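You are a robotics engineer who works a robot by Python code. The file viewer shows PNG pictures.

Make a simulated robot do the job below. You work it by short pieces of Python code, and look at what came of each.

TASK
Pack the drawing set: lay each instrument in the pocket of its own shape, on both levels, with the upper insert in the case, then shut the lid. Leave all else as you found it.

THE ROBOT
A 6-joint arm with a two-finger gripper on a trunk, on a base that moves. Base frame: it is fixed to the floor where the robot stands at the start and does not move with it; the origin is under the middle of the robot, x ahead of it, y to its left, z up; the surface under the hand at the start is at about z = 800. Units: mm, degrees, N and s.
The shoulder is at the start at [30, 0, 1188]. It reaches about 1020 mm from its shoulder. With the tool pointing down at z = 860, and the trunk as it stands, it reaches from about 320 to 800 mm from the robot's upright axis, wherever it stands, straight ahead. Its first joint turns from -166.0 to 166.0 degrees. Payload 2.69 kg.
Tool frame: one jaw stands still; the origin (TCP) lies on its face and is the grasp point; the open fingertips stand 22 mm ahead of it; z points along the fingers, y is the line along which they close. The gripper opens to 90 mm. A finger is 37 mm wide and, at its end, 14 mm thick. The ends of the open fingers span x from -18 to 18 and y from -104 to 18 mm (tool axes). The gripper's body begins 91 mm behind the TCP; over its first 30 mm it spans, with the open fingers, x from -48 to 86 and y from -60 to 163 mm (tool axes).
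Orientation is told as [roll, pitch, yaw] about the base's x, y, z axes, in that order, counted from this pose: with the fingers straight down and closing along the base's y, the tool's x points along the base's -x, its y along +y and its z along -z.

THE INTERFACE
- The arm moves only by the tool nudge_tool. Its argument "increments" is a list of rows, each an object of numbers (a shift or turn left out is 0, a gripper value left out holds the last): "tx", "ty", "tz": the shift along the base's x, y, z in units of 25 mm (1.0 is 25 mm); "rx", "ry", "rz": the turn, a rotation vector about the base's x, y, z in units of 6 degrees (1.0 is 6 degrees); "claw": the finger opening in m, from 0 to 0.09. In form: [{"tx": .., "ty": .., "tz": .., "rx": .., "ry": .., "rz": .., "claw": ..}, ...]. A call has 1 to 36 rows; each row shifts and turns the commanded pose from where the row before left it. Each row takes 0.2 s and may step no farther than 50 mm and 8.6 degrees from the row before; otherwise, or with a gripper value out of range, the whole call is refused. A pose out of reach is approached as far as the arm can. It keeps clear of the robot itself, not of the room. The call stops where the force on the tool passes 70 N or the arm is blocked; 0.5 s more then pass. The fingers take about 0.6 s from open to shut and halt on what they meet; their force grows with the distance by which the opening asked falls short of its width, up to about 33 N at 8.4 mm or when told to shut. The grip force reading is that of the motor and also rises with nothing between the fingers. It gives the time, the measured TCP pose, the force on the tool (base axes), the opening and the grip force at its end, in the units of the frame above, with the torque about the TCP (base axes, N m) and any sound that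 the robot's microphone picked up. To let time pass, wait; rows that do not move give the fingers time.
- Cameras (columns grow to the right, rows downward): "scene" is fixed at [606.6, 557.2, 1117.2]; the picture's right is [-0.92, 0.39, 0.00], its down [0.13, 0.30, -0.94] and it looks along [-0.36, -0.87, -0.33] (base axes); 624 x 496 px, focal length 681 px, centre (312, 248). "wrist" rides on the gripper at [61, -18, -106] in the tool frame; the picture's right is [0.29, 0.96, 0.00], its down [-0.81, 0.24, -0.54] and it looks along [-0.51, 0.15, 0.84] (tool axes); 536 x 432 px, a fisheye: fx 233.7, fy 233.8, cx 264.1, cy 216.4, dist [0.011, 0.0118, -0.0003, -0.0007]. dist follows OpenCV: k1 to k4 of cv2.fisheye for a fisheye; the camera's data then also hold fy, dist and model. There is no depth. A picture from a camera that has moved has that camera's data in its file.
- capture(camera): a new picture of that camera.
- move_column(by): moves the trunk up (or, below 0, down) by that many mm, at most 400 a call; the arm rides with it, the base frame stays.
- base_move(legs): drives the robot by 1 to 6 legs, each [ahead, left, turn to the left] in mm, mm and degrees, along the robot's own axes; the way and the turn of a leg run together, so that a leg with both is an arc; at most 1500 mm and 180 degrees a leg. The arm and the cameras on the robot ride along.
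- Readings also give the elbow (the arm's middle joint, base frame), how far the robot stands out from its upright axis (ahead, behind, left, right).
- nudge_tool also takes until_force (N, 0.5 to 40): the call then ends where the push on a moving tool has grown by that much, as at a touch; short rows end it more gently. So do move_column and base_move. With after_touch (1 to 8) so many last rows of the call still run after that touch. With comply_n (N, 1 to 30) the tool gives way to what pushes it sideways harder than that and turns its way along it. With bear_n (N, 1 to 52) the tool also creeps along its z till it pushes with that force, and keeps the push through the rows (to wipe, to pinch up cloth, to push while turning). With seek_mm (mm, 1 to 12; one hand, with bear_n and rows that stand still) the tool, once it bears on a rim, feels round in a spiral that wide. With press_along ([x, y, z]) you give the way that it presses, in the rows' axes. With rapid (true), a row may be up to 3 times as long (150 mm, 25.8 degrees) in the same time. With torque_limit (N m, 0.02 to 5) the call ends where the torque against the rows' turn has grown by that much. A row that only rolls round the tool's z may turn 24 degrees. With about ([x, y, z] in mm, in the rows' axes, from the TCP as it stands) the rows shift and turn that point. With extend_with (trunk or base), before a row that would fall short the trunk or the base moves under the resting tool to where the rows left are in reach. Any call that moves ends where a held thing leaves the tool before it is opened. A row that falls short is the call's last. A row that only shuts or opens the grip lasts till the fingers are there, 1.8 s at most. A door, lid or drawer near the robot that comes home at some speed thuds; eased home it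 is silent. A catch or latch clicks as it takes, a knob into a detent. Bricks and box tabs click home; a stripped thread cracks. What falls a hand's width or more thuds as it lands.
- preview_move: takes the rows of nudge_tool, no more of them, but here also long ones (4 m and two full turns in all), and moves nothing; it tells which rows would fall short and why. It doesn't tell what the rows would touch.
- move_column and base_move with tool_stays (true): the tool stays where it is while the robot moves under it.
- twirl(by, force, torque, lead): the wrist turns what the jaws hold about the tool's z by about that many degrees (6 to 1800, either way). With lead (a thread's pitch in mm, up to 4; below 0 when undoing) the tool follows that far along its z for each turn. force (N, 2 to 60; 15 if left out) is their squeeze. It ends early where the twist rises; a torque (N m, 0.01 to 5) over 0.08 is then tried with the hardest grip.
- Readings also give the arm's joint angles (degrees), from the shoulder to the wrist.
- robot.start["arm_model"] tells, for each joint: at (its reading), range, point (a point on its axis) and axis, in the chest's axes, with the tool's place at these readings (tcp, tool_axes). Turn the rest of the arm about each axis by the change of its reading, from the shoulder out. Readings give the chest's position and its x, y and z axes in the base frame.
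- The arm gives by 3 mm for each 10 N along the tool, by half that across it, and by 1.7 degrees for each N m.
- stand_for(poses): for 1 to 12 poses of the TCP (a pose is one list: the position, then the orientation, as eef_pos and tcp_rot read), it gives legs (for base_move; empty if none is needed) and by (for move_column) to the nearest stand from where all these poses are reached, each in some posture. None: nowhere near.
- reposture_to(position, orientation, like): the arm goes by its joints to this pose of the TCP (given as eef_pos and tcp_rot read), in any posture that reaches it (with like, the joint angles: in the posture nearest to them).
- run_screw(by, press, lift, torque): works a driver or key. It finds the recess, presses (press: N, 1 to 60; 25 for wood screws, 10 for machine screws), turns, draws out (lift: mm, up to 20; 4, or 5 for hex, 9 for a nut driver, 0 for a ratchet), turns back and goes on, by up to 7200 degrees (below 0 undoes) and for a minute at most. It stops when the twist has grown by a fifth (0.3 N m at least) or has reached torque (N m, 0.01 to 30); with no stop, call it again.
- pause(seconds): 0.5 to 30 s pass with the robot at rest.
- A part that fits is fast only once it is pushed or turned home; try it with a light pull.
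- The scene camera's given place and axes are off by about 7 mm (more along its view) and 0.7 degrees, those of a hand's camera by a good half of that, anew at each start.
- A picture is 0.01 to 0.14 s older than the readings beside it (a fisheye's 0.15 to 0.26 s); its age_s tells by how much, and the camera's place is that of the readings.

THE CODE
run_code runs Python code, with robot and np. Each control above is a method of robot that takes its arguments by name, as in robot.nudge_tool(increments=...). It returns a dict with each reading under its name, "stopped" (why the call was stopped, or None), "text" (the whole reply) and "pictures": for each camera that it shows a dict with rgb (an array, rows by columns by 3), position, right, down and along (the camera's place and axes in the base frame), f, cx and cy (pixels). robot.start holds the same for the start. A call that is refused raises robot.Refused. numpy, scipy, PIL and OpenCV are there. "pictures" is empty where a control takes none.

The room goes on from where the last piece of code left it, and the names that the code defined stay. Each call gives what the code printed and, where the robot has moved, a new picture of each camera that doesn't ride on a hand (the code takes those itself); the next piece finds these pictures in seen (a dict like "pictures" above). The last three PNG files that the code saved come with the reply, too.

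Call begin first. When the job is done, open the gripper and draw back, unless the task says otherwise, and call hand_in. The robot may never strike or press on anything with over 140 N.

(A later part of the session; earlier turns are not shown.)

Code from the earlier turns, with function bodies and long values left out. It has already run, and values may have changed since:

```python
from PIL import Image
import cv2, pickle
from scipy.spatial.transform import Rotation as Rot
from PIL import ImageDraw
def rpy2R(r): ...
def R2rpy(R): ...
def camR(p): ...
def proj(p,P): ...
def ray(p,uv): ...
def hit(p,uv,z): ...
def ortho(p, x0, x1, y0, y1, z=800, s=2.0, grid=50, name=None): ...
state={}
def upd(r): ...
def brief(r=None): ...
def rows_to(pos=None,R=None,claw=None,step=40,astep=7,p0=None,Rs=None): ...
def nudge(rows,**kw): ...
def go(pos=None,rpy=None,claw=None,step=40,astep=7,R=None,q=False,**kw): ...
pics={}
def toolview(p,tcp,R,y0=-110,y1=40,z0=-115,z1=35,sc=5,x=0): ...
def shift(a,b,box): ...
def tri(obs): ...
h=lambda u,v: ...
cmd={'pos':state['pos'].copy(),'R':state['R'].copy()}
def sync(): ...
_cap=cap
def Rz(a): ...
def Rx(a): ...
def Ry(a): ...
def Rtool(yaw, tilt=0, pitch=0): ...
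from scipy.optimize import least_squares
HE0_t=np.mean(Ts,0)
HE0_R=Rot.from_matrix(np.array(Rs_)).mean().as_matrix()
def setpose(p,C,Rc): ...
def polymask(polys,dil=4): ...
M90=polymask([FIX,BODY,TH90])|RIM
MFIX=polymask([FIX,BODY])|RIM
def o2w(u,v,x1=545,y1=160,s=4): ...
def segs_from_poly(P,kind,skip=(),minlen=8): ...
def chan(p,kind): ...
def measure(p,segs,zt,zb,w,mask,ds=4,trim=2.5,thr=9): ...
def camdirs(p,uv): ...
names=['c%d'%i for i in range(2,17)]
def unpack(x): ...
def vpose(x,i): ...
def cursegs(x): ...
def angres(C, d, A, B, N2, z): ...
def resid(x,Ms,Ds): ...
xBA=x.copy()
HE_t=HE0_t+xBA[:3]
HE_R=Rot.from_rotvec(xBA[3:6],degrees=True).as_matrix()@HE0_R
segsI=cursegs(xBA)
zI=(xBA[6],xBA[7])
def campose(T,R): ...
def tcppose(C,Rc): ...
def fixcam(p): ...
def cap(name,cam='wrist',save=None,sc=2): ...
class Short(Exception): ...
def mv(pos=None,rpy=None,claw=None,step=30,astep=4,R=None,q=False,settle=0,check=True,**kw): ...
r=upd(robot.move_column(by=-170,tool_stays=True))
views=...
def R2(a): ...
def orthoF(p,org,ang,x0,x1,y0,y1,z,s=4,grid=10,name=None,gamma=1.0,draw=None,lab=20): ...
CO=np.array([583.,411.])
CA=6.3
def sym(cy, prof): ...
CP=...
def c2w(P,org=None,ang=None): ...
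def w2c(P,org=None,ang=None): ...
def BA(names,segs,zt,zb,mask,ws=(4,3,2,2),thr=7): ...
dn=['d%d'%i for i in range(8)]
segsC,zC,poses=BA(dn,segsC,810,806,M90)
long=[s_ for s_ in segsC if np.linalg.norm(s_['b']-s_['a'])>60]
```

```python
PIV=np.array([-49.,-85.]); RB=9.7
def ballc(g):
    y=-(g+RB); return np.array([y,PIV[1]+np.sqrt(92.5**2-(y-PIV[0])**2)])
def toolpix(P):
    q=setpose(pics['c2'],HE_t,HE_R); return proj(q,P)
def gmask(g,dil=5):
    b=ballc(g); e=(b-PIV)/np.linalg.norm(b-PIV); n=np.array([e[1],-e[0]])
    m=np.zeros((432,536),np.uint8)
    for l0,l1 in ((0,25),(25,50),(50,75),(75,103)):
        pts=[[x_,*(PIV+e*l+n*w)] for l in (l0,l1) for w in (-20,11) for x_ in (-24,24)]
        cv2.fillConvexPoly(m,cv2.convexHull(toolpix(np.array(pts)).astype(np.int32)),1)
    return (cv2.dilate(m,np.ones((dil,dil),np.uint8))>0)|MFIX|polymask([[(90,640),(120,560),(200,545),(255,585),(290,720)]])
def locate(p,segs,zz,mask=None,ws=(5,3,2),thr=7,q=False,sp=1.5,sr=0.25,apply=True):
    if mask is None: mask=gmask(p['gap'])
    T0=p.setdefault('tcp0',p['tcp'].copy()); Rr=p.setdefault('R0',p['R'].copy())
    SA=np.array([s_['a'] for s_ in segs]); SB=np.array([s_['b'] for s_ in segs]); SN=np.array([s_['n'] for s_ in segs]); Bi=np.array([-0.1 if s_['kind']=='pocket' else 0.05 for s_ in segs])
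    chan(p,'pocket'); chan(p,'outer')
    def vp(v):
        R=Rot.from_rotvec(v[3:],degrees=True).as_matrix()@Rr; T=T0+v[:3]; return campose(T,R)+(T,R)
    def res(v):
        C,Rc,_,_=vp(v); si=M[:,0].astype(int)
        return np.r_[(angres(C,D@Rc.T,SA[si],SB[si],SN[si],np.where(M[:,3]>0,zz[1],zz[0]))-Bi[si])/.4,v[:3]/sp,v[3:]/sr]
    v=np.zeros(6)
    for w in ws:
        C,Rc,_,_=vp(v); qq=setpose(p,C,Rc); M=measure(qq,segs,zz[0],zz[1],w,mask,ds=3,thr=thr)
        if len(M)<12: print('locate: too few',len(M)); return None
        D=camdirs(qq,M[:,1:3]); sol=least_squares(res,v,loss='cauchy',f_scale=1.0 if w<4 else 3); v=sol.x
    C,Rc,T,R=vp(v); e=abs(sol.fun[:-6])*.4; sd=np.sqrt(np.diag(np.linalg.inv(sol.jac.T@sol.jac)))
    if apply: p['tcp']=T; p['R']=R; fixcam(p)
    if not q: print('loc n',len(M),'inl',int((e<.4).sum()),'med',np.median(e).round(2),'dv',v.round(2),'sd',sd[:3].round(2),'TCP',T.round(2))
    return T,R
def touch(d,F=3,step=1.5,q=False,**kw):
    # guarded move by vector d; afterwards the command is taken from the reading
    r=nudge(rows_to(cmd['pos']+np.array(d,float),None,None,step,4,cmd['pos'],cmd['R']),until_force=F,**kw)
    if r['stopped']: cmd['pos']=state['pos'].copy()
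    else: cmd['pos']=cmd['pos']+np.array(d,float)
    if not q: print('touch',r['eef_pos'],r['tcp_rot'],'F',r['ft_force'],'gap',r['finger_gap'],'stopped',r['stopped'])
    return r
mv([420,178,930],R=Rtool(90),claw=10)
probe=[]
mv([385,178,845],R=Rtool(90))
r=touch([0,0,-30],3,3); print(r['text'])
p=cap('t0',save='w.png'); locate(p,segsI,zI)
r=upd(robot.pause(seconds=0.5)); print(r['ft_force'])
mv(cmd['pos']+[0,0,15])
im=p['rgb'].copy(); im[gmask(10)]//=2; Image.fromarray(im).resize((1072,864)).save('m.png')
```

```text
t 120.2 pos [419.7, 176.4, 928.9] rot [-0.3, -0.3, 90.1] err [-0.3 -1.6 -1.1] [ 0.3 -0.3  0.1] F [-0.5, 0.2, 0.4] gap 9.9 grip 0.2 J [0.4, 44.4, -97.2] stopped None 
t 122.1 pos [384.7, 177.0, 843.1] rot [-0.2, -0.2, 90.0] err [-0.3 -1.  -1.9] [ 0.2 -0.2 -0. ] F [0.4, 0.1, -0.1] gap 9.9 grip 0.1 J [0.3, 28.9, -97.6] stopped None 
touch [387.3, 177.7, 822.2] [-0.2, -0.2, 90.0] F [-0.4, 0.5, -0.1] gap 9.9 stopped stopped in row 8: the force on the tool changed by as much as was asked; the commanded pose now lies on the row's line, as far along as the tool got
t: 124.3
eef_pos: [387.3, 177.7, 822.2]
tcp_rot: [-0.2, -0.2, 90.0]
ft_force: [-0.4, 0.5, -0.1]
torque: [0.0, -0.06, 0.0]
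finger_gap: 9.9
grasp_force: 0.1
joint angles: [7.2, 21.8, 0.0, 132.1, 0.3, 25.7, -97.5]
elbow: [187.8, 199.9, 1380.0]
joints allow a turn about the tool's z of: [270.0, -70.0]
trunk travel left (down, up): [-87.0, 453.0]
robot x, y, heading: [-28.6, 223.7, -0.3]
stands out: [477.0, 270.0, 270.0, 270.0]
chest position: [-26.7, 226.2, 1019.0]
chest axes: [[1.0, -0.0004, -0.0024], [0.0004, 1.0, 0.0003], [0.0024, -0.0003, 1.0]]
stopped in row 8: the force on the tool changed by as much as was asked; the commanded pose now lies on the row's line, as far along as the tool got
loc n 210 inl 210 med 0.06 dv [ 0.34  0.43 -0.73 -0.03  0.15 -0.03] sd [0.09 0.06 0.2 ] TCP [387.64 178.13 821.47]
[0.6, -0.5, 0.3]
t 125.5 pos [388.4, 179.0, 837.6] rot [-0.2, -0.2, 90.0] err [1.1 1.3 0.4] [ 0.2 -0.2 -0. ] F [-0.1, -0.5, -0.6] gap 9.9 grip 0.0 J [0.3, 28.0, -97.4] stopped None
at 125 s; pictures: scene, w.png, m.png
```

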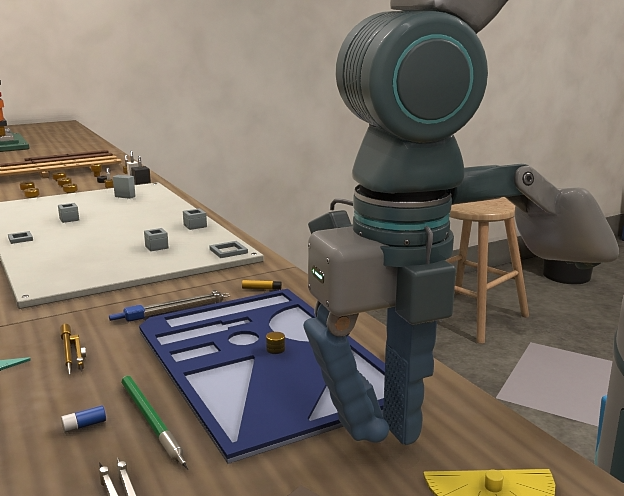

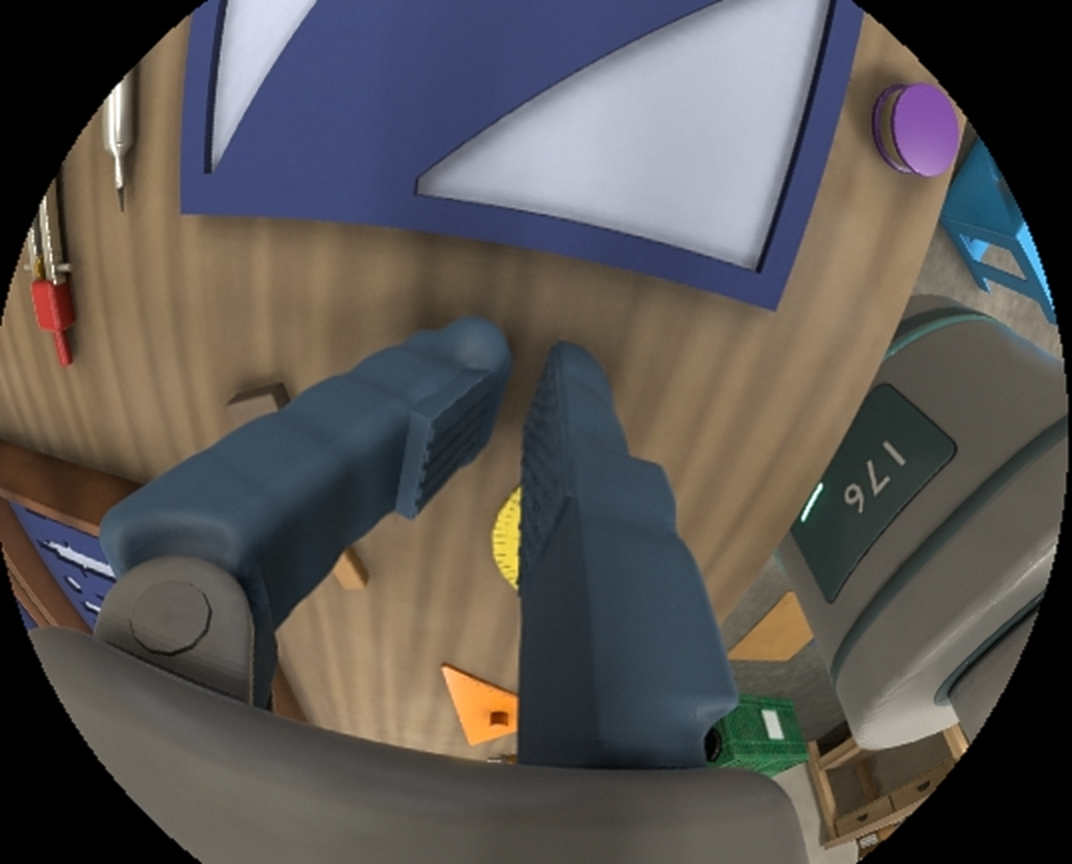

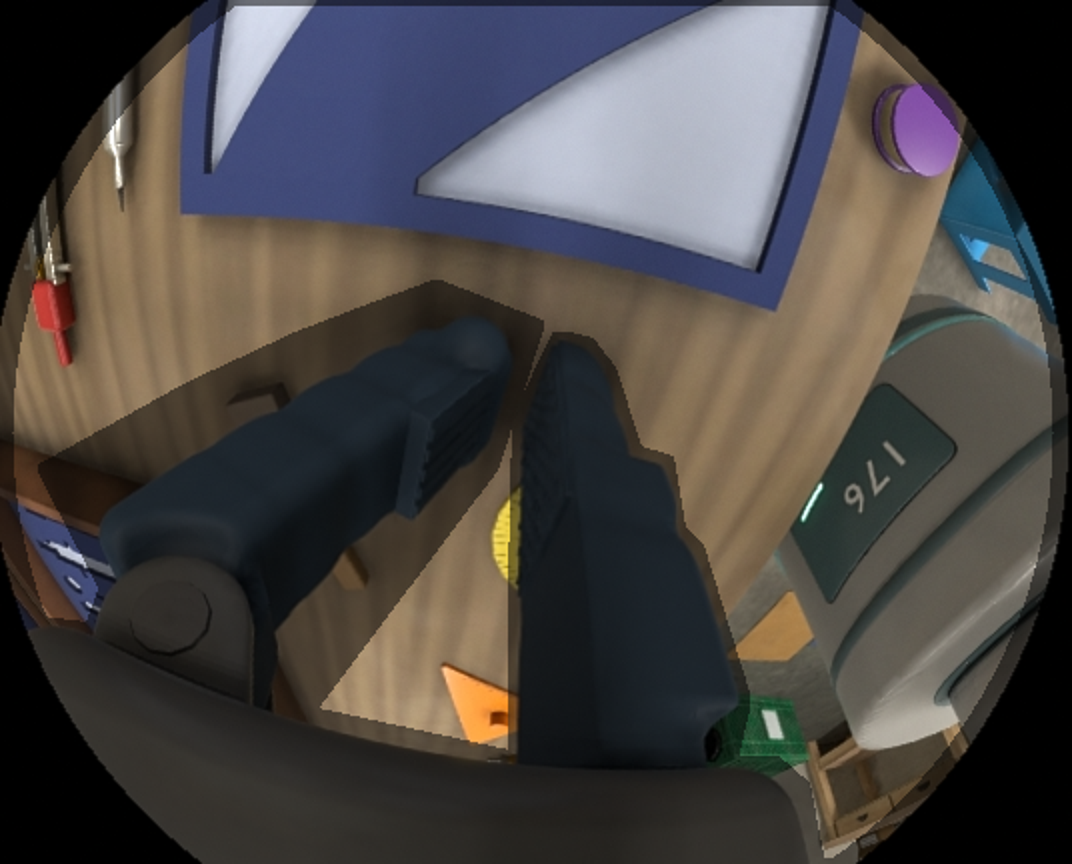

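```python
def touch(d,F=3,step=1.5,q=False,**kw):
    d=np.array(d,float); e0=state['pos']-cmd['pos']
    r=nudge(rows_to(cmd['pos']+d,None,None,step,4,cmd['pos'],cmd['R']),until_force=F,**kw)
    if r['stopped']:
        u=d/np.linalg.norm(d); cmd['pos']=cmd['pos']+u*(u@(state['pos']-cmd['pos']))
    else: cmd['pos']=cmd['pos']+d
    if not q: print('touch',r['eef_pos'],r['tcp_rot'],'F',r['ft_force'],'gap',r['finger_gap'],'stopped',(r['stopped'] or '')[:40])
    return r
def force(s=0.6):
    r=upd(robot.pause(seconds=s)); return np.array(r['ft_force']),np.array(r['torque'])
def tiltof(R): return np.degrees(np.arcsin(R[2,1]))
def doprobe(g,t):
    mv([380,178,850],R=Rtool(90,t),claw=g,q=True,astep=3)
    touch([0,0,-36],3,3,q=True)
    mv(cmd['pos']+[0,0,-1.5],q=True)
    F,Tq=force()
    p=cap('t_%d_%d'%(g,t)); res=locate(p,segsI,zI,q=True)
    T,R=res if res else (p['tcp'],p['R'])
    cap('ts_%d_%d'%(g,t),'scene')
    print('gap',g,'read',state['r']['finger_gap'],'tilt',round(tiltof(R),1),'z',T[2].round(2),'reading',state['pos'][2],'F',F,'Tq',Tq)
    probe.append((g,tiltof(R),T[2],F,Tq))
    mv([380,178,850],q=True)
for g,t in ((10,0),(10,10),(10,16),(10,22),(10,30),(10,40),(2,40),(2,30),(2,22),(25,16),(25,8),(25,0)):
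    doprobe(g,t)
```

```text
gap 10 read 9.9 tilt -0.2 z 821.56 reading 822.4 F [1.6 1.1 3.2] Tq [-0.01 -0.02  0.03]
gap 10 read 9.9 tilt 10.4 z 821.09 reading 821.1 F [-2.3  0.4  5.5] Tq [-0.1   0.09  0.01]
gap 10 read 9.9 tilt 15.9 z 820.61 reading 820.8 F [0.4 0.  3.8] Tq [-0.01  0.    0.  ]
gap 10 read 9.9 tilt 21.2 z 820.72 reading 822.0 F [-0.4 -0.2  2.9] Tq [-0.03  0.02  0.02]
gap 10 read 8.1 tilt 29.4 z 821.76 reading 821.2 F [ 0.5 -0.3  3.5] Tq [-0.04 -0.06 -0.01]
gap 10 read 9.0 tilt 39.0 z 824.86 reading 824.6 F [2.2 0.6 5.1] Tq [-0.04 -0.1   0.04]
gap 2 read 0.0 tilt 39.5 z 817.36 reading 817.2 F [0.7 0.2 3.7] Tq [ 0.   -0.03 -0.01]
gap 2 read 1.3 tilt 29.8 z 819.21 reading 818.9 F [-0.5 -0.6  6.4] Tq [-0.08  0.06  0.02]
gap 2 read 1.3 tilt 21.5 z 820.46 reading 820.1 F [-1.3  3.8  5.7] Tq [-0.02  0.05 -0.02]
gap 25 read 25.2 tilt 15.6 z 824.44 reading 824.7 F [2.3 1.4 5. ] Tq [-0.01 -0.19  0.04]
gap 25 read 25.2 tilt 8.1 z 821.33 reading 821.5 F [-1.   2.3  4.1] Tq [ 0.04  0.02 -0.01]
gap 25 read 25.2 tilt 0.1 z 821.6 reading 822.2 F [0.8 2.9 6.1] Tq [-0.06 -0.01 -0.01]
at 192 s; pictures: scene
```

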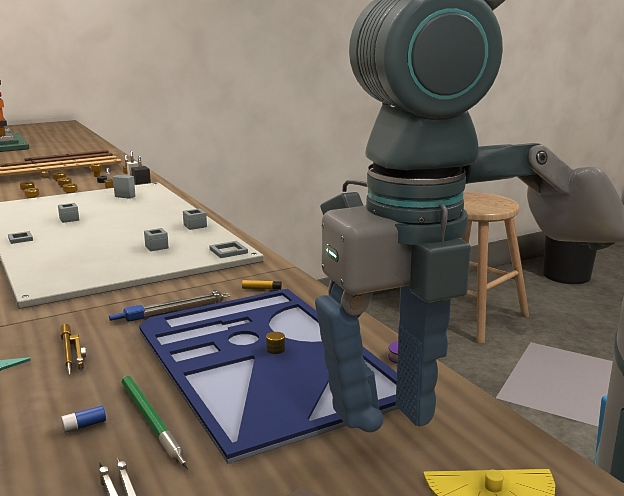

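```python
ZT=799.6
def look(name,xy,yaw,z=880,off=(0,0),tilt=0,claw=None,pitch=0):
    # put the camera's nadir a little short of xy
    R=Rtool(yaw,tilt,pitch); c=R@HE_t
    P=np.array([xy[0]-c[0],xy[1]-c[1],z])+np.r_[R2(yaw)@np.array([-12.+off[0],off[1]]),0]
    mv(P,R=R,settle=2,q=True,claw=claw,astep=5); return cap(name)
mv([420,178,900],R=Rtool(90),claw=90,q=True)
look('e0',(376,-150),60,890); locate(pics['e0'],segsI,zI)
look('e1',(488,-132),90,890); locate(pics['e1'],segsI,zI)
look('e2',(488,-60),90,870); locate(pics['e2'],segsI,zI)
look('e3',(593,-70),0,870); locate(pics['e3'],segsI,zI)
look('e4',(550,80),0,870); locate(pics['e4'],segsI,zI)
look('e5',(600,150),0,870,off=(0,-20)); locate(pics['e5'],segsC,zC)
look('e6',(685,105),0,870); locate(pics['e6'],segsC,zC)
look('e7',(725,-30),0,870)
mv([600,80,920],R=Rtool(0),q=True)
Image.fromarray(np.vstack([np.hstack([pics['e%d'%(j*3+i)]['rgb'] if j*3+i<8 else pics['d0']['rgb']*0 for i in range(3)]) for j in range(3)])).save('w.png')
```

```text
loc n 402 inl 400 med 0.08 dv [-0.37 -1.02 -1.91  0.3  -0.44 -0.02] sd [0.29 0.14 0.38] TCP [382.13 -97.42 889.79]
loc n 439 inl 437 med 0.09 dv [ 1.01 -1.55 -0.39  0.07  0.03  0.06] sd [0.21 0.07 0.16] TCP [468.81 -84.25 889.71]
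loc n 555 inl 548 med 0.08 dv [ 0.18  0.52 -0.13 -0.16 -0.16  0.03] sd [0.1  0.06 0.07] TCP [465.48 -11.08 869.37]
loc n 60 inl 60 med 0.06 dv [-0.22 -2.11 -0.5  -0.15 -0.03 -0.17] sd [0.47 0.72 1.05] TCP [643.38 -52.51 868.9 ]
loc n 99 inl 99 med 0.07 dv [ 1.48  1.3  -1.08  0.02 -0.12 -0.09] sd [0.33 0.37 0.63] TCP [600.68  98.4  869.52]
loc n 278 inl 257 med 0.08 dv [ 0.23 -3.43 -0.57 -0.17  0.29  0.01] sd [0.6  0.45 0.75] TCP [651.53 144.87 868.63]
loc n 46 inl 35 med 0.14 dv [ 2.35 -5.24 -0.44 -0.03  0.   -0.13] sd [1.97 2.08 1.45] TCP [737.25 116.66 867.46]
Traceback (most recent call last):
  File "code24", line 16, in <module>
    look('e7',(725,-30),0,870)
    ~~~~^^^^^^^^^^^^^^^^^^^^^^
  File "code24", line 7, in look
    mv(P,R=R,settle=2,q=True,claw=claw,astep=5); return cap(name)
    ~~^^^^^^^^^^^^^^^^^^^^^^^^^^^^^^^^^^^^^^^^^
  File "code19", line 24, in mv
    if 'every row is in reach' not in tx: raise Short(tx)
                                          ^^^^^^^^^^^^^^^
Short: would fall short: row 4, 5 (row 4: the arm is stretched; short by 28.0 mm and 0.0 degrees; no clear posture reaches the last pose from here; it does with the base 100.0 mm ahead and 0.0 to the left; it does with the tool turned by [0.0, -30.0, 0.0] degrees about the base axes; with extend_with the robot looks for a place from which the rows are in reach)
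at 208 s; pictures: scene
```

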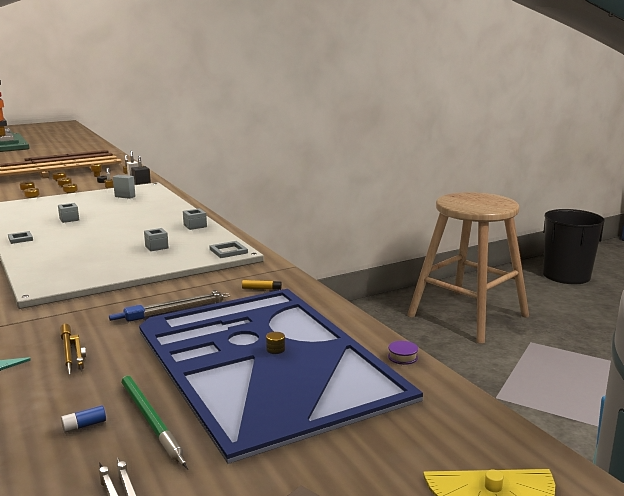

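```python
mv([640,60,900],R=Rtool(0),settle=2,q=True); cap('e7')
for k in('e5','e6'): 
    pics[k]['tcp']=pics[k]['tcp0']; pics[k]['R']=pics[k]['R0']; fixcam(pics[k])
def strip(items,name,s=6):
    ims=[]
    for k,org,ang,L,W,z in items:
        im=orthoF(pics[k],org,ang,-L,L,-W,W,z,s,gamma=.85); I=Image.fromarray(im); ImageDraw.Draw(I).text((30,14),k,fill=(0,255,255)); ims.append(np.array(I))
    H=max(i.shape[0] for i in ims)
    Image.fromarray(np.hstack([np.pad(i,((0,H-i.shape[0]),(0,4),(0,0))) for i in ims])).save(name)
strip([('e1',(488,-132),5,80,20,804),('e2',(488,-132),5,80,20,804),('e3',(593,-75),-90,60,20,804),('e4',(543,80),-82,80,15,804),('e5',(578,172),93,60,22,804),('e6',(685,105),-103,85,28,804)],'o.png')
strip([('e0',(376,-152),-32,35,20,804),('e1',(376,-152),-32,35,20,804),('e4',(593,62),5,35,20,804),('e3',(593,62),5,35,20,804),('e6',(748,-2),5,35,20,804),('e5',(679,222),0,35,20,804)],'o2.png')
```

```text
at 209 s; pictures: scene, o.png, o2.png
```

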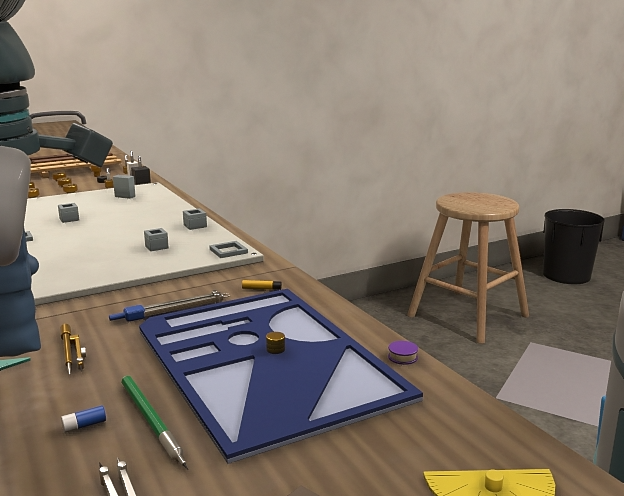

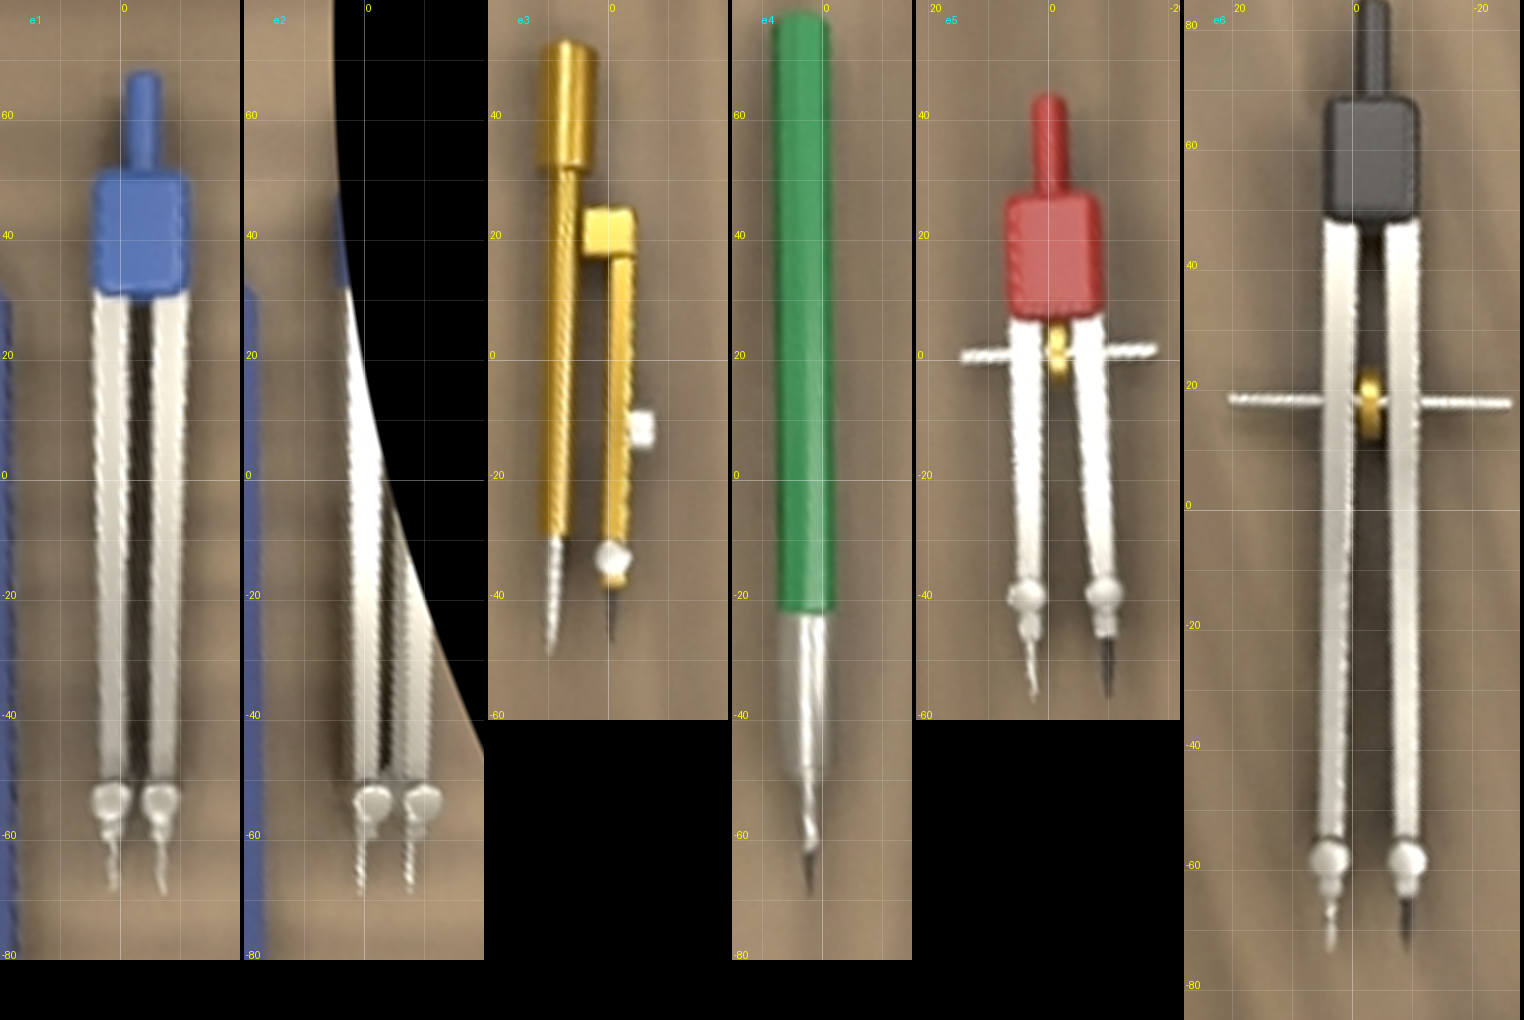

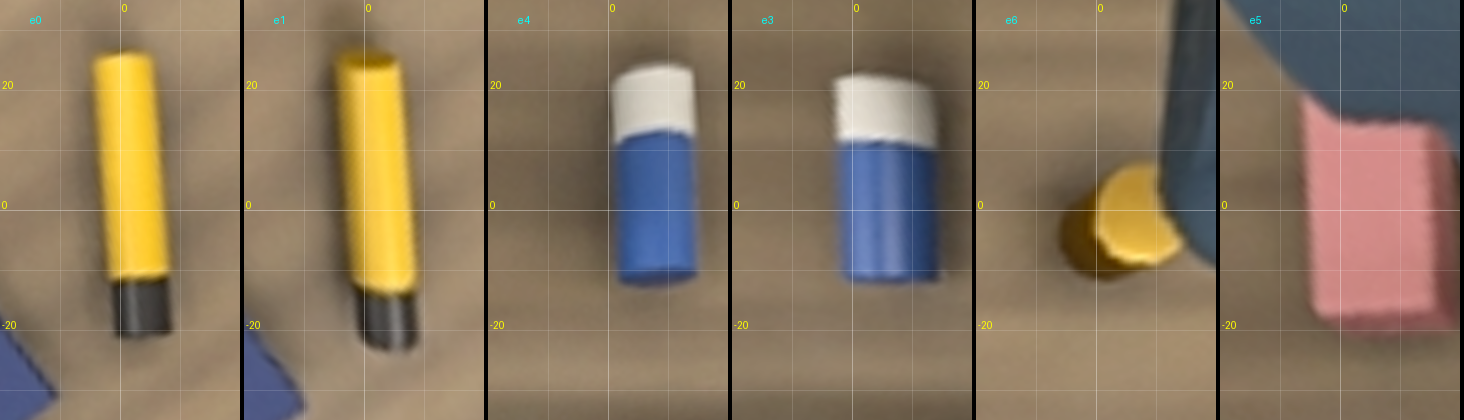

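```python
strip([(k,(530,-131),5,25,18,806) for k in ('e1','c8','c12','c13','c16','c10','c11')],'o.png')
for k in ('e1','c8','c12','c13','c16','c10','c11'):
    C=pics[k]['position']; print(k,w2c(C,(530,-131),5).round(0),C[2].round(0))
strip([(k,(421,8),5,25,18,820) for k in ('c5','c8','c11','c14','c3','e2','e0')],'o2.png')
for k in ('c5','c8','c11','c14','c3','e2','e0'):
    C=pics[k]['position']; print(k,w2c(C,(421,8),5).round(0),C[2].round(0))
```

```text
e1 [-43. -13.] 995.0
c8 [-53. 173.] 1012.0
c12 [-122.  200.] 978.0
c13 [-134.  201.] 965.0
c16 [-117.  152.] 999.0
c10 [-96. 140.] 1070.0
c11 [-140.  171.] 978.0
c5 [ 17. -11.] 986.0
c8 [43. 25.] 1012.0
c11 [-43.  23.] 978.0
c14 [-1. 75.] 990.0
c3 [-40.  37.] 980.0
e2 [ 56. -87.] 975.0
e0 [ -69. -165.] 995.0
at 209 s; pictures: o.png, o2.png
```

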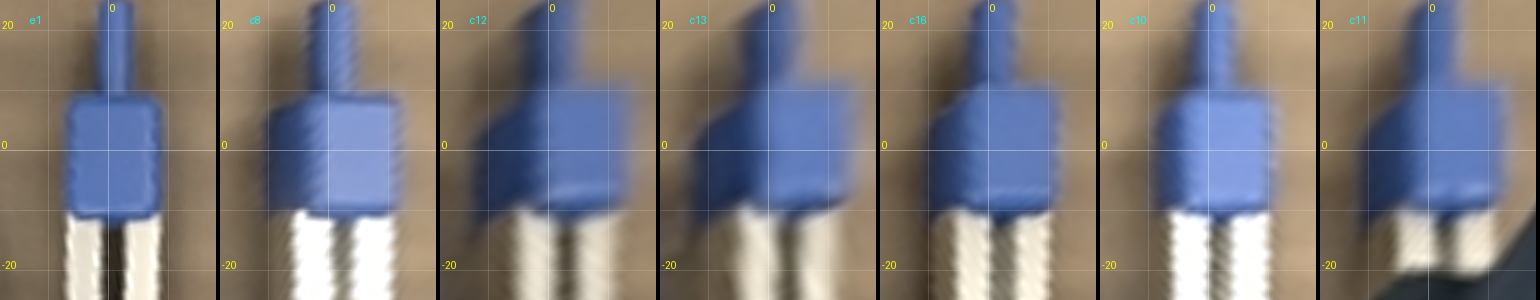

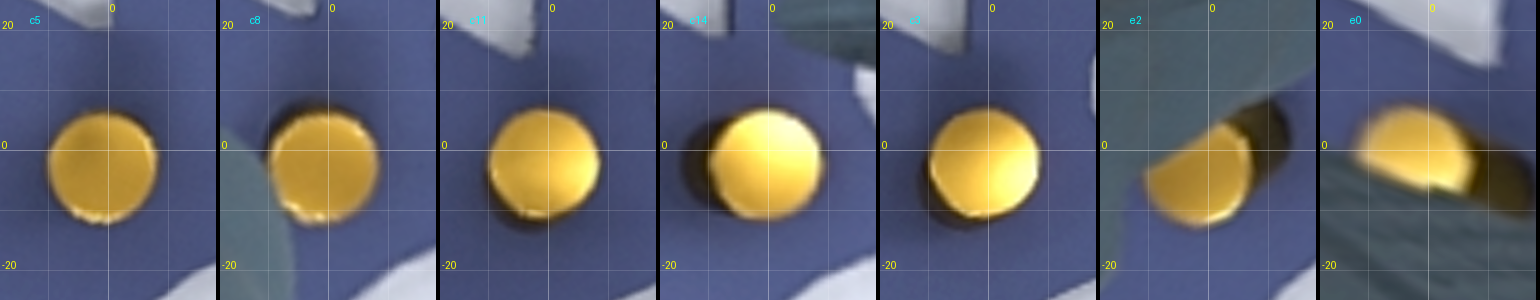

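```python
CA0=CA
def rect(p,look_at,f=500,size=(700,700),up=(0,0,1)):
    C=np.array(p['position']); a=np.array(look_at,float)-C; a/=np.linalg.norm(a); r=np.cross(a,up); r/=np.linalg.norm(r); d=np.cross(a,r)
    U,V=np.meshgrid(np.arange(size[0])-size[0]/2,np.arange(size[1])-size[1]/2)
    D=a+U[...,None]*r/f+V[...,None]*d/f
    uv=proj(p,C+D*100).astype(np.float32)
    return dict(rgb=cv2.remap(p['rgb'],uv[...,0],uv[...,1],cv2.INTER_CUBIC),position=C,right=r,down=d,along=a,f=f,cx=size[0]/2,cy=size[1]/2)
def c3(x,y,z): return np.r_[c2w([x,y]),z]
def drawlines(q,lines,gamma=.75,col=(255,0,0)):
    I=Image.fromarray((255*(q['rgb']/255.)**gamma).astype(np.uint8)); d=ImageDraw.Draw(I)
    for A,B in lines:
        P=np.linspace(A,B,12); d.line([tuple(u) for u in proj(q,P)],fill=col)
    return np.array(I)
V={}
V['a4']=rect(pics['a4'],c3(60,-100,900),600,(750,750))
V['e5']=rect(pics['e5'],c3(20,-100,850),450,(750,750))
V['a1']=rect(pics['a1'],c3(60,0,900),800,(750,750))
V['a5']=rect(pics['a5'],c3(60,0,900),650,(750,750))
Image.fromarray(np.vstack([np.hstack([drawlines(V[k],[]) for k in ks]) for ks in (('a4','e5'),('a1','a5'))])).save('o.png')
```

```text
at 209 s; pictures: o.png
```

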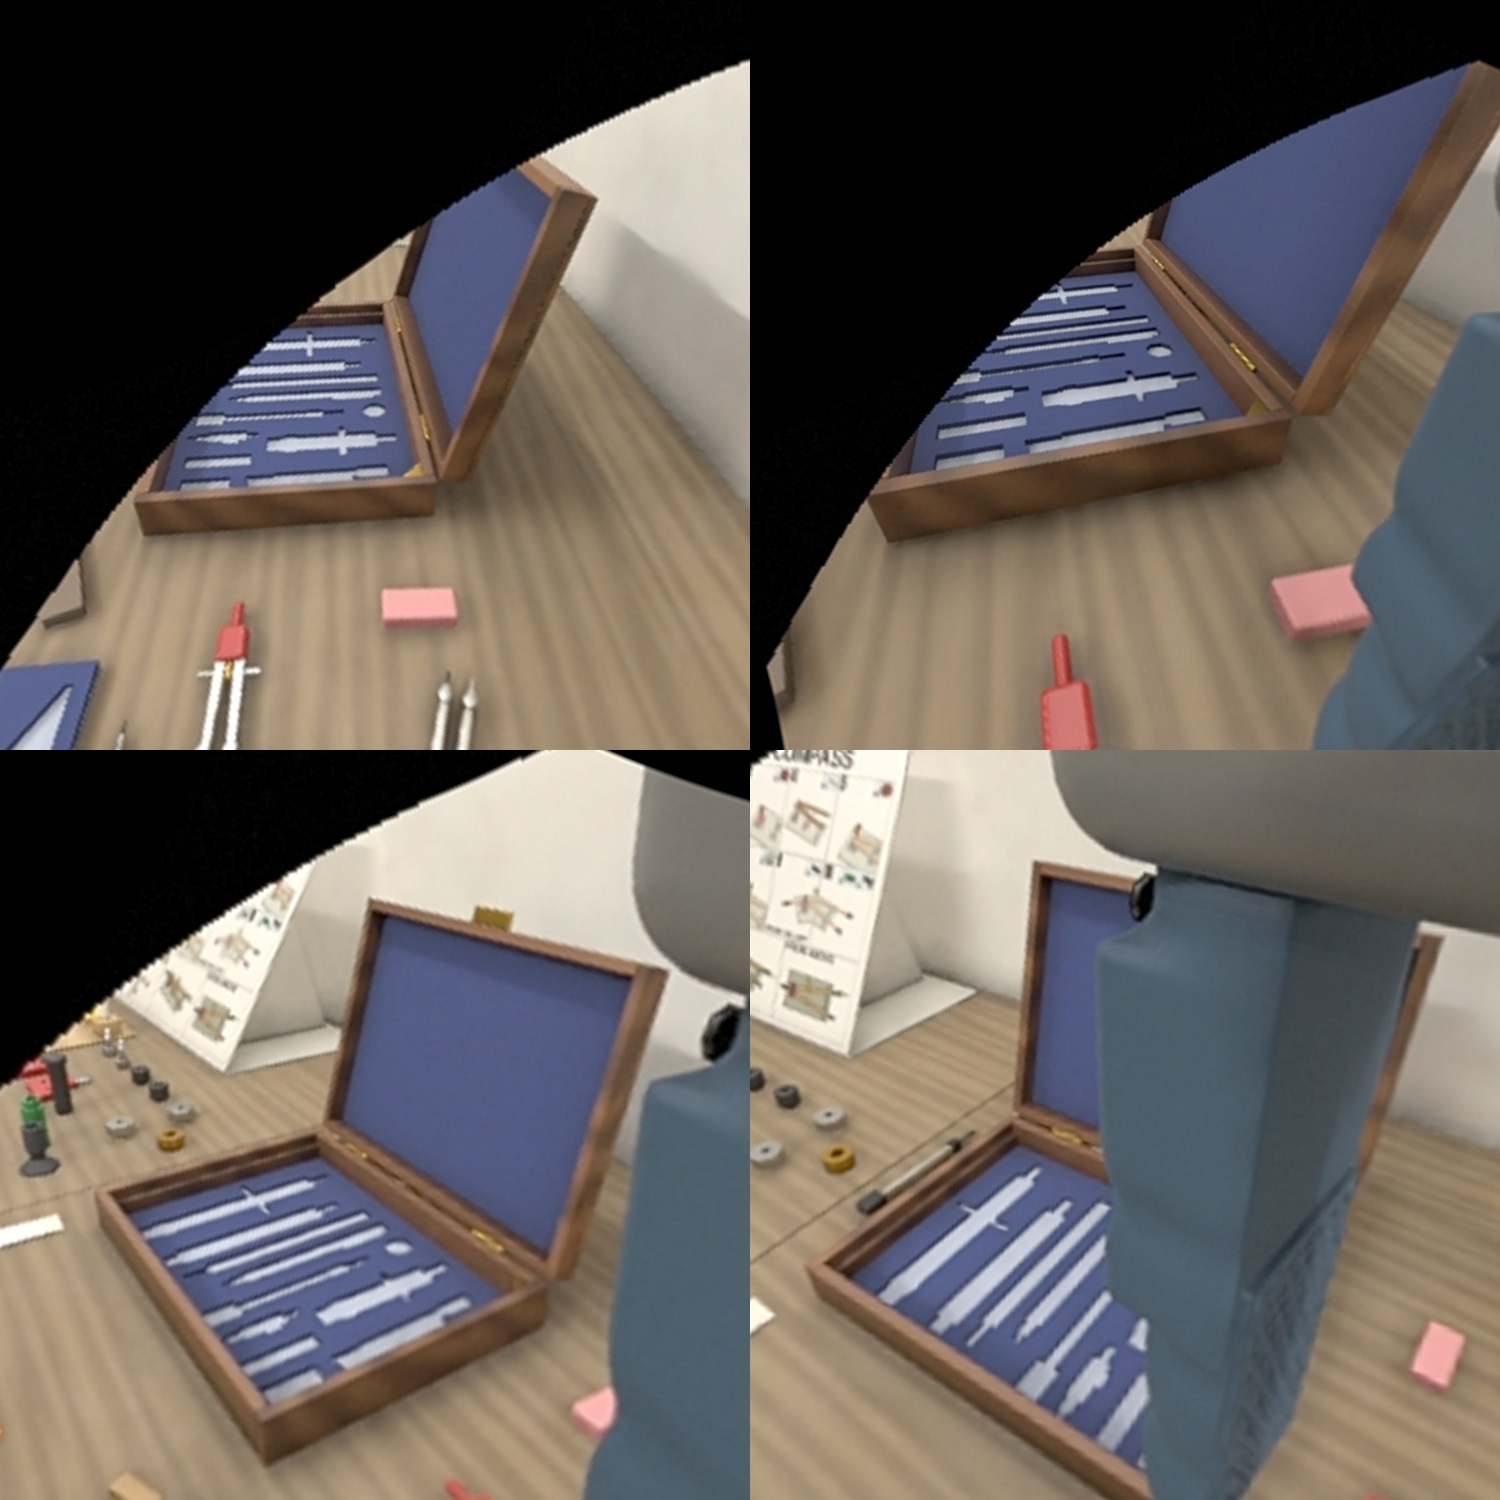

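```python
for k in ('a1','a2','a3','a4','a5','e5'):
    locate(pics[k],segsC,zC,ws=(4,3,2),thr=5,sp=2)
def vw(k,la,f): 
    return V[k]
def T3(*obs):
    X,e=tri([(V[k],np.array(uv,float)) for k,uv in obs]); return np.r_[w2c(X),X[2]].round(1),e
print('front right top',T3(('a4',(136,502)),('e5',(868-750,497)),('a1',(264,1422-750))))
print('front right bottom',T3(('a4',(143,535)),('e5',(889-750,542)),('a1',(268,1463-750))))
print('back right top',T3(('a4',(436,482)),('e5',(1290-750,418)),('a1',(549,1290-750))))
print('front left top',T3(('a1',(96,1191-750)),('a5',(807-750,1266-750))))
print('lid top right back',T3(('a4',(598,200)),('a1',(668,972-750)),('a5',(1444-750,939-750))))
print('lid top right front',T3(('a4',(562,193)),('a1',(646,968-750)),('e5',(1480-750,62))))
print('lid top left front',T3(('a1',(370,900-750)),('a5',(1034-750,863-750))))
print('lid bottom right back',T3(('a4',(470,480)),('a1',(572,1275-750)),('e5',(1330-750,412))))
print('lid bottom right front',T3(('a4',(443,480)),('a1',(555,1280-750)),('e5',(1299-750,414))))
ims=[orthoF(pics[k],CO,CA,-110,110,-150,155,z,3.5,gamma=.6) for k,z in (('d1',831),('d5',831))]
Image.fromarray(np.vstack(ims)).save('o.png')
```

```text
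loc n 58 inl 40 med 0.16 dv [13.06 -0.11 -1.73 -0.05  1.53 -0.01] sd [2.51 1.89 2.73] TCP [ 491.26    2.19 1019.57]
loc n 330 inl 321 med 0.06 dv [-1.61 -1.27 -0.19 -0.01  0.07 -0.04] sd [0.89 0.47 0.81] TCP [ 477.69  277.53 1022.61]
loc n 567 inl 564 med 0.1 dv [-0.03  1.62 -0.14 -0.11  0.04 -0.06] sd [0.55 0.41 0.45] TCP [ 518.37  523.42 1015.46]
loc n 127 inl 113 med 0.07 dv [-0.1  -6.85 -0.51 -0.07  0.09  0.  ] sd [1.18 1.5  1.55] TCP [722.6    9.95 999.69]
loc n 347 inl 340 med 0.05 dv [-3.22  2.05 -0.19 -0.03 -0.01 -0.03] sd [1.14 0.47 1.23] TCP [ 444.88  226.75 1037.51]
loc n 282 inl 257 med 0.08 dv [ 0.19 -3.48 -0.53 -0.17  0.29  0.  ] sd [0.61 0.46 0.77] TCP [651.49 144.82 868.67]
front right top (array([ -95. , -134. ,  833.3]), [2.2, 1.6, 0.7])
front right bottom (array([ -95. , -135.6,  806.3]), [1.3, 1.5, 0.2])
back right top (array([  96.8, -132.8,  833.1]), [2.1, 0.9, 2.3])
front left top (array([-98.4, 130. , 837.6]), [0.2, 0.2])
lid top right back (array([ 164.4, -137.3, 1018.3]), [2.0, 2.0, 2.0])
lid top right front (array([174.6, -97. , 999.9]), [14.2, 17.1, 21.6])
lid top left front (array([ 142.1,  129.4, 1023.6]), [0.1, 0.1])
lid bottom right back (array([ 120.3, -130.7,  831.8]), [1.5, 0.7, 0.9])
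lid bottom right front (array([ 101.1, -133.4,  836.5]), [1.1, 1.2, 1.6])
at 209 s; pictures: o.png
```

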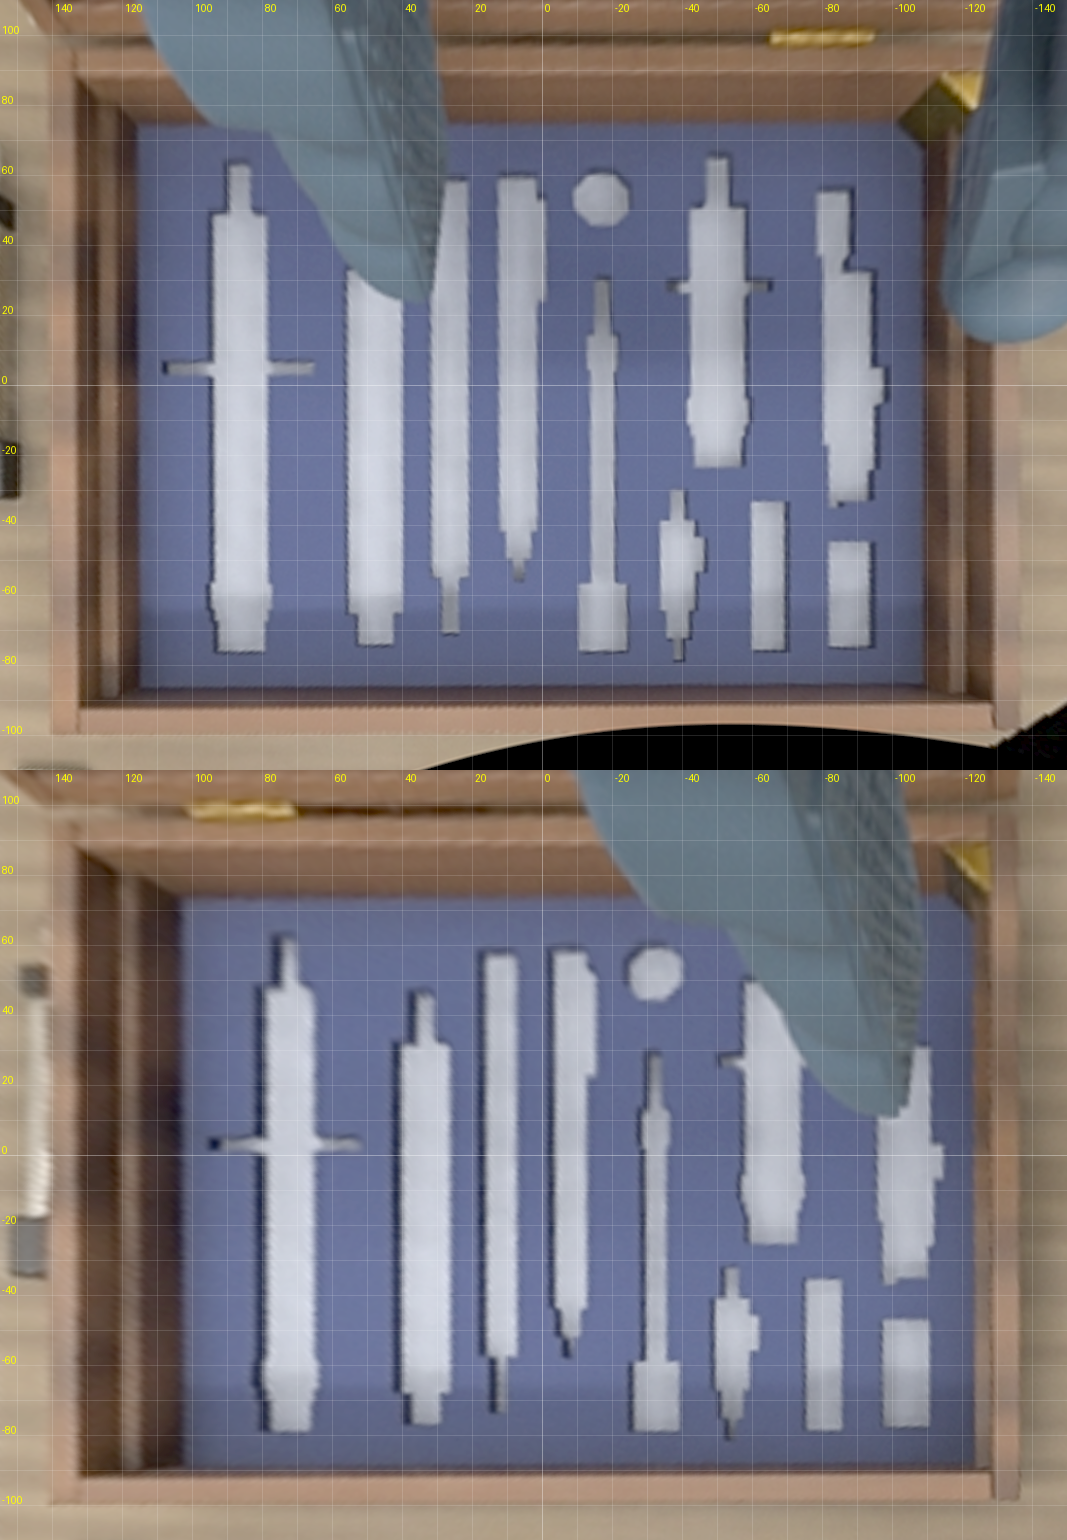

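```python
def boxpts(x0,x1,y0,y1,z0,z1,d=8):
    g=np.stack(np.meshgrid(*[np.linspace(a,b,max(2,int((b-a)/d)+1)) for a,b in ((x0,x1),(y0,y1),(z0,z1))],indexing='ij'),-1).reshape(-1,3)
    m=(g[:,0]==x0)|(g[:,0]==x1)|(g[:,1]==y0)|(g[:,1]==y1)|(g[:,2]==z0)|(g[:,2]==z1); return g[m]
def cylpts(r,z0,z1): return np.array([[r*np.cos(a),-14+r*np.sin(a),z] for z in np.arange(z0,z1+1,10) for a in np.linspace(0,2*np.pi,20,endpoint=False)])
BODYP=np.vstack([boxpts(-48,30,-62,30,-135,-88),boxpts(30,86,-40,5,-135,-91),boxpts(-35,35,95,163,-175,-91),cylpts(45,-200,-135),cylpts(60,-300,-200)])
FINGP=np.vstack([boxpts(-18.5,18.5,0,14,16,22,3),boxpts(-18.5,18.5,0,19,-35,16,4),boxpts(-20,20,0,23,-91,-35,5)])
def thumbpts(g):
    b=ballc(g); e=(b-PIV)/np.linalg.norm(b-PIV); n=np.array([e[1],-e[0]])
    P=[[x_,*(PIV+e*l+n*w)] for l in np.arange(0,95,4) for w in (-15,-5,5) for x_ in (-19,-10,0,10,19)]
    for x_,rr in ((-22,5.5),(-18,8.8),(-14,RB),(0,RB),(14,RB),(18,8.8),(22,5.5)):
        P+=[[x_,b[0]+rr*np.cos(a),b[1]+rr*np.sin(a)] for a in np.linspace(0,2*np.pi,16,endpoint=False)]
    P+=[[-24,*b],[24,*b]]
    return np.array(P)
def ballc(g):
    return np.array([-(g+RB),np.interp(g,[0,5,10,15,25,40,60,90],[0.8,2.5,4.2,5.2,6.2,7.2,5,-7])])
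lid={'ang':103.}
def sdbox(P,lo,hi):
    q=np.maximum(np.array(lo)-P,P-np.array(hi)); return np.linalg.norm(np.maximum(q,0),axis=1)+np.minimum(q.max(1),0)
def lidcoords(Pc,ang):
    a=np.radians(ang); d=Pc-[99,0,831.5]; u=np.array([-np.cos(a),0,np.sin(a)]); n=np.array([np.sin(a),0,np.cos(a)])
    return np.c_[d@u,d[:,1],d@n]
def obst(W):
    Pc=np.c_[w2c(W),W[:,2]]; L=lidcoords(Pc,lid['ang'])
    return {'lid':min(sdbox(L,[0,-137,0],[199,141,22]).min(),sdbox(L,[199,-18,0],[215,22,22]).min()),
      'front':sdbox(Pc,[-99.5,-136.5,790],[-91,140.3,831]).min(),'back':sdbox(Pc,[89.5,-136.5,790],[97.5,140.3,831]).min(),
      'left':min(sdbox(Pc,[-99.5,132.3,790],[97.5,140.3,831]).min(),sdbox(Pc,[-91,128.3,790],[89.5,133,821.3]).min()),
      'right':min(sdbox(Pc,[-99.5,-136.5,790],[97.5,-128.7,831]).min(),sdbox(Pc,[-91,-129,790],[89.5,-124.5,821.3]).min()),
      'wall':(870-(W[:,0]+(W[:,1]-650)*0.113)).min(),'table':W[:,2].min()-ZT}
def clear(T,R,g):
    b=obst(BODYP@R.T+T); f=obst(np.vstack([FINGP,thumbpts(g)])@R.T+T)
    return b,f
def clearpath(T,R,g,T0=None,Rr=None,n=12):
    T0=cmd['pos'] if T0 is None else T0; Rr=cmd['R'] if Rr is None else Rr
    rv=Rot.from_matrix(R@Rr.T).as_rotvec(); mb={};mf={}
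    for s_ in np.linspace(0,1,n):
        b,f=clear(T0+(np.array(T)-T0)*s_,Rot.from_rotvec(rv*s_).as_matrix()@Rr,g)
        for k in b: mb[k]=min(mb.get(k,1e9),b[k]); mf[k]=min(mf.get(k,1e9),f[k])
    return {k:round(float(v),1) for k,v in mb.items() if v<25},{k:round(float(v),1) for k,v in mf.items() if v<12}
def smv(pos=None,R=None,claw=None,**kw):
    T=cmd['pos'] if pos is None else np.array(pos,float); RR=cmd['R'] if R is None else R
    g=max(state['r']['finger_gap'],claw or 0)
    b,f=clearpath(T,RR,g)
    if (b and min(b.values())<8) or (f and min(f.values())<3): raise Short('clearance %s %s'%(b,f))
    return mv(pos,R=R,claw=claw,**kw)
def grasp_pose(xy,yaw,tilt,dist,cz,base=None):
    # fixed finger's tip corner at 'dist' beside xy (tool +y side), cz above the base level
    base=ZT if base is None else base
    R=Rtool(yaw,tilt); c=np.r_[np.array(xy)+R2(yaw)@np.array([0,dist]),base+cz]
    return c-22*R[:,2],R
def F2W(org,ang,xy): return np.array(org[:2],float)+R2(ang)@np.array(xy,float)
xy=F2W((685,105),-103,(58.5-5,-3.2))
T,R=grasp_pose(xy,-103.2,14,8+2+2,20)
print(T)
smv([640,60,910],Rtool(-50),claw=22,q=True)
smv(np.r_[T[:2],900],R,q=True)
smv(T,settle=2)
p=cap('p1',save='w.png')
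orthoF(p,(685,105),-103,-40,90,-30,30,805,8,name='o.png',gamma=.85);
```

```text
[676.34842004  52.06618212 840.94650598]
t 216.0 pos [676.2, 50.8, 841.8] rot [14.0, -0.2, -103.5] err [-0.1 -1.3  0.9] [-0.2  0.  -0.3] F [-0.3, 0.0, 0.1] gap 22.1 grip 0.1 J [0.1, 37.8, 88.9] stopped None
at 216 s; pictures: scene, w.png, o.png
```

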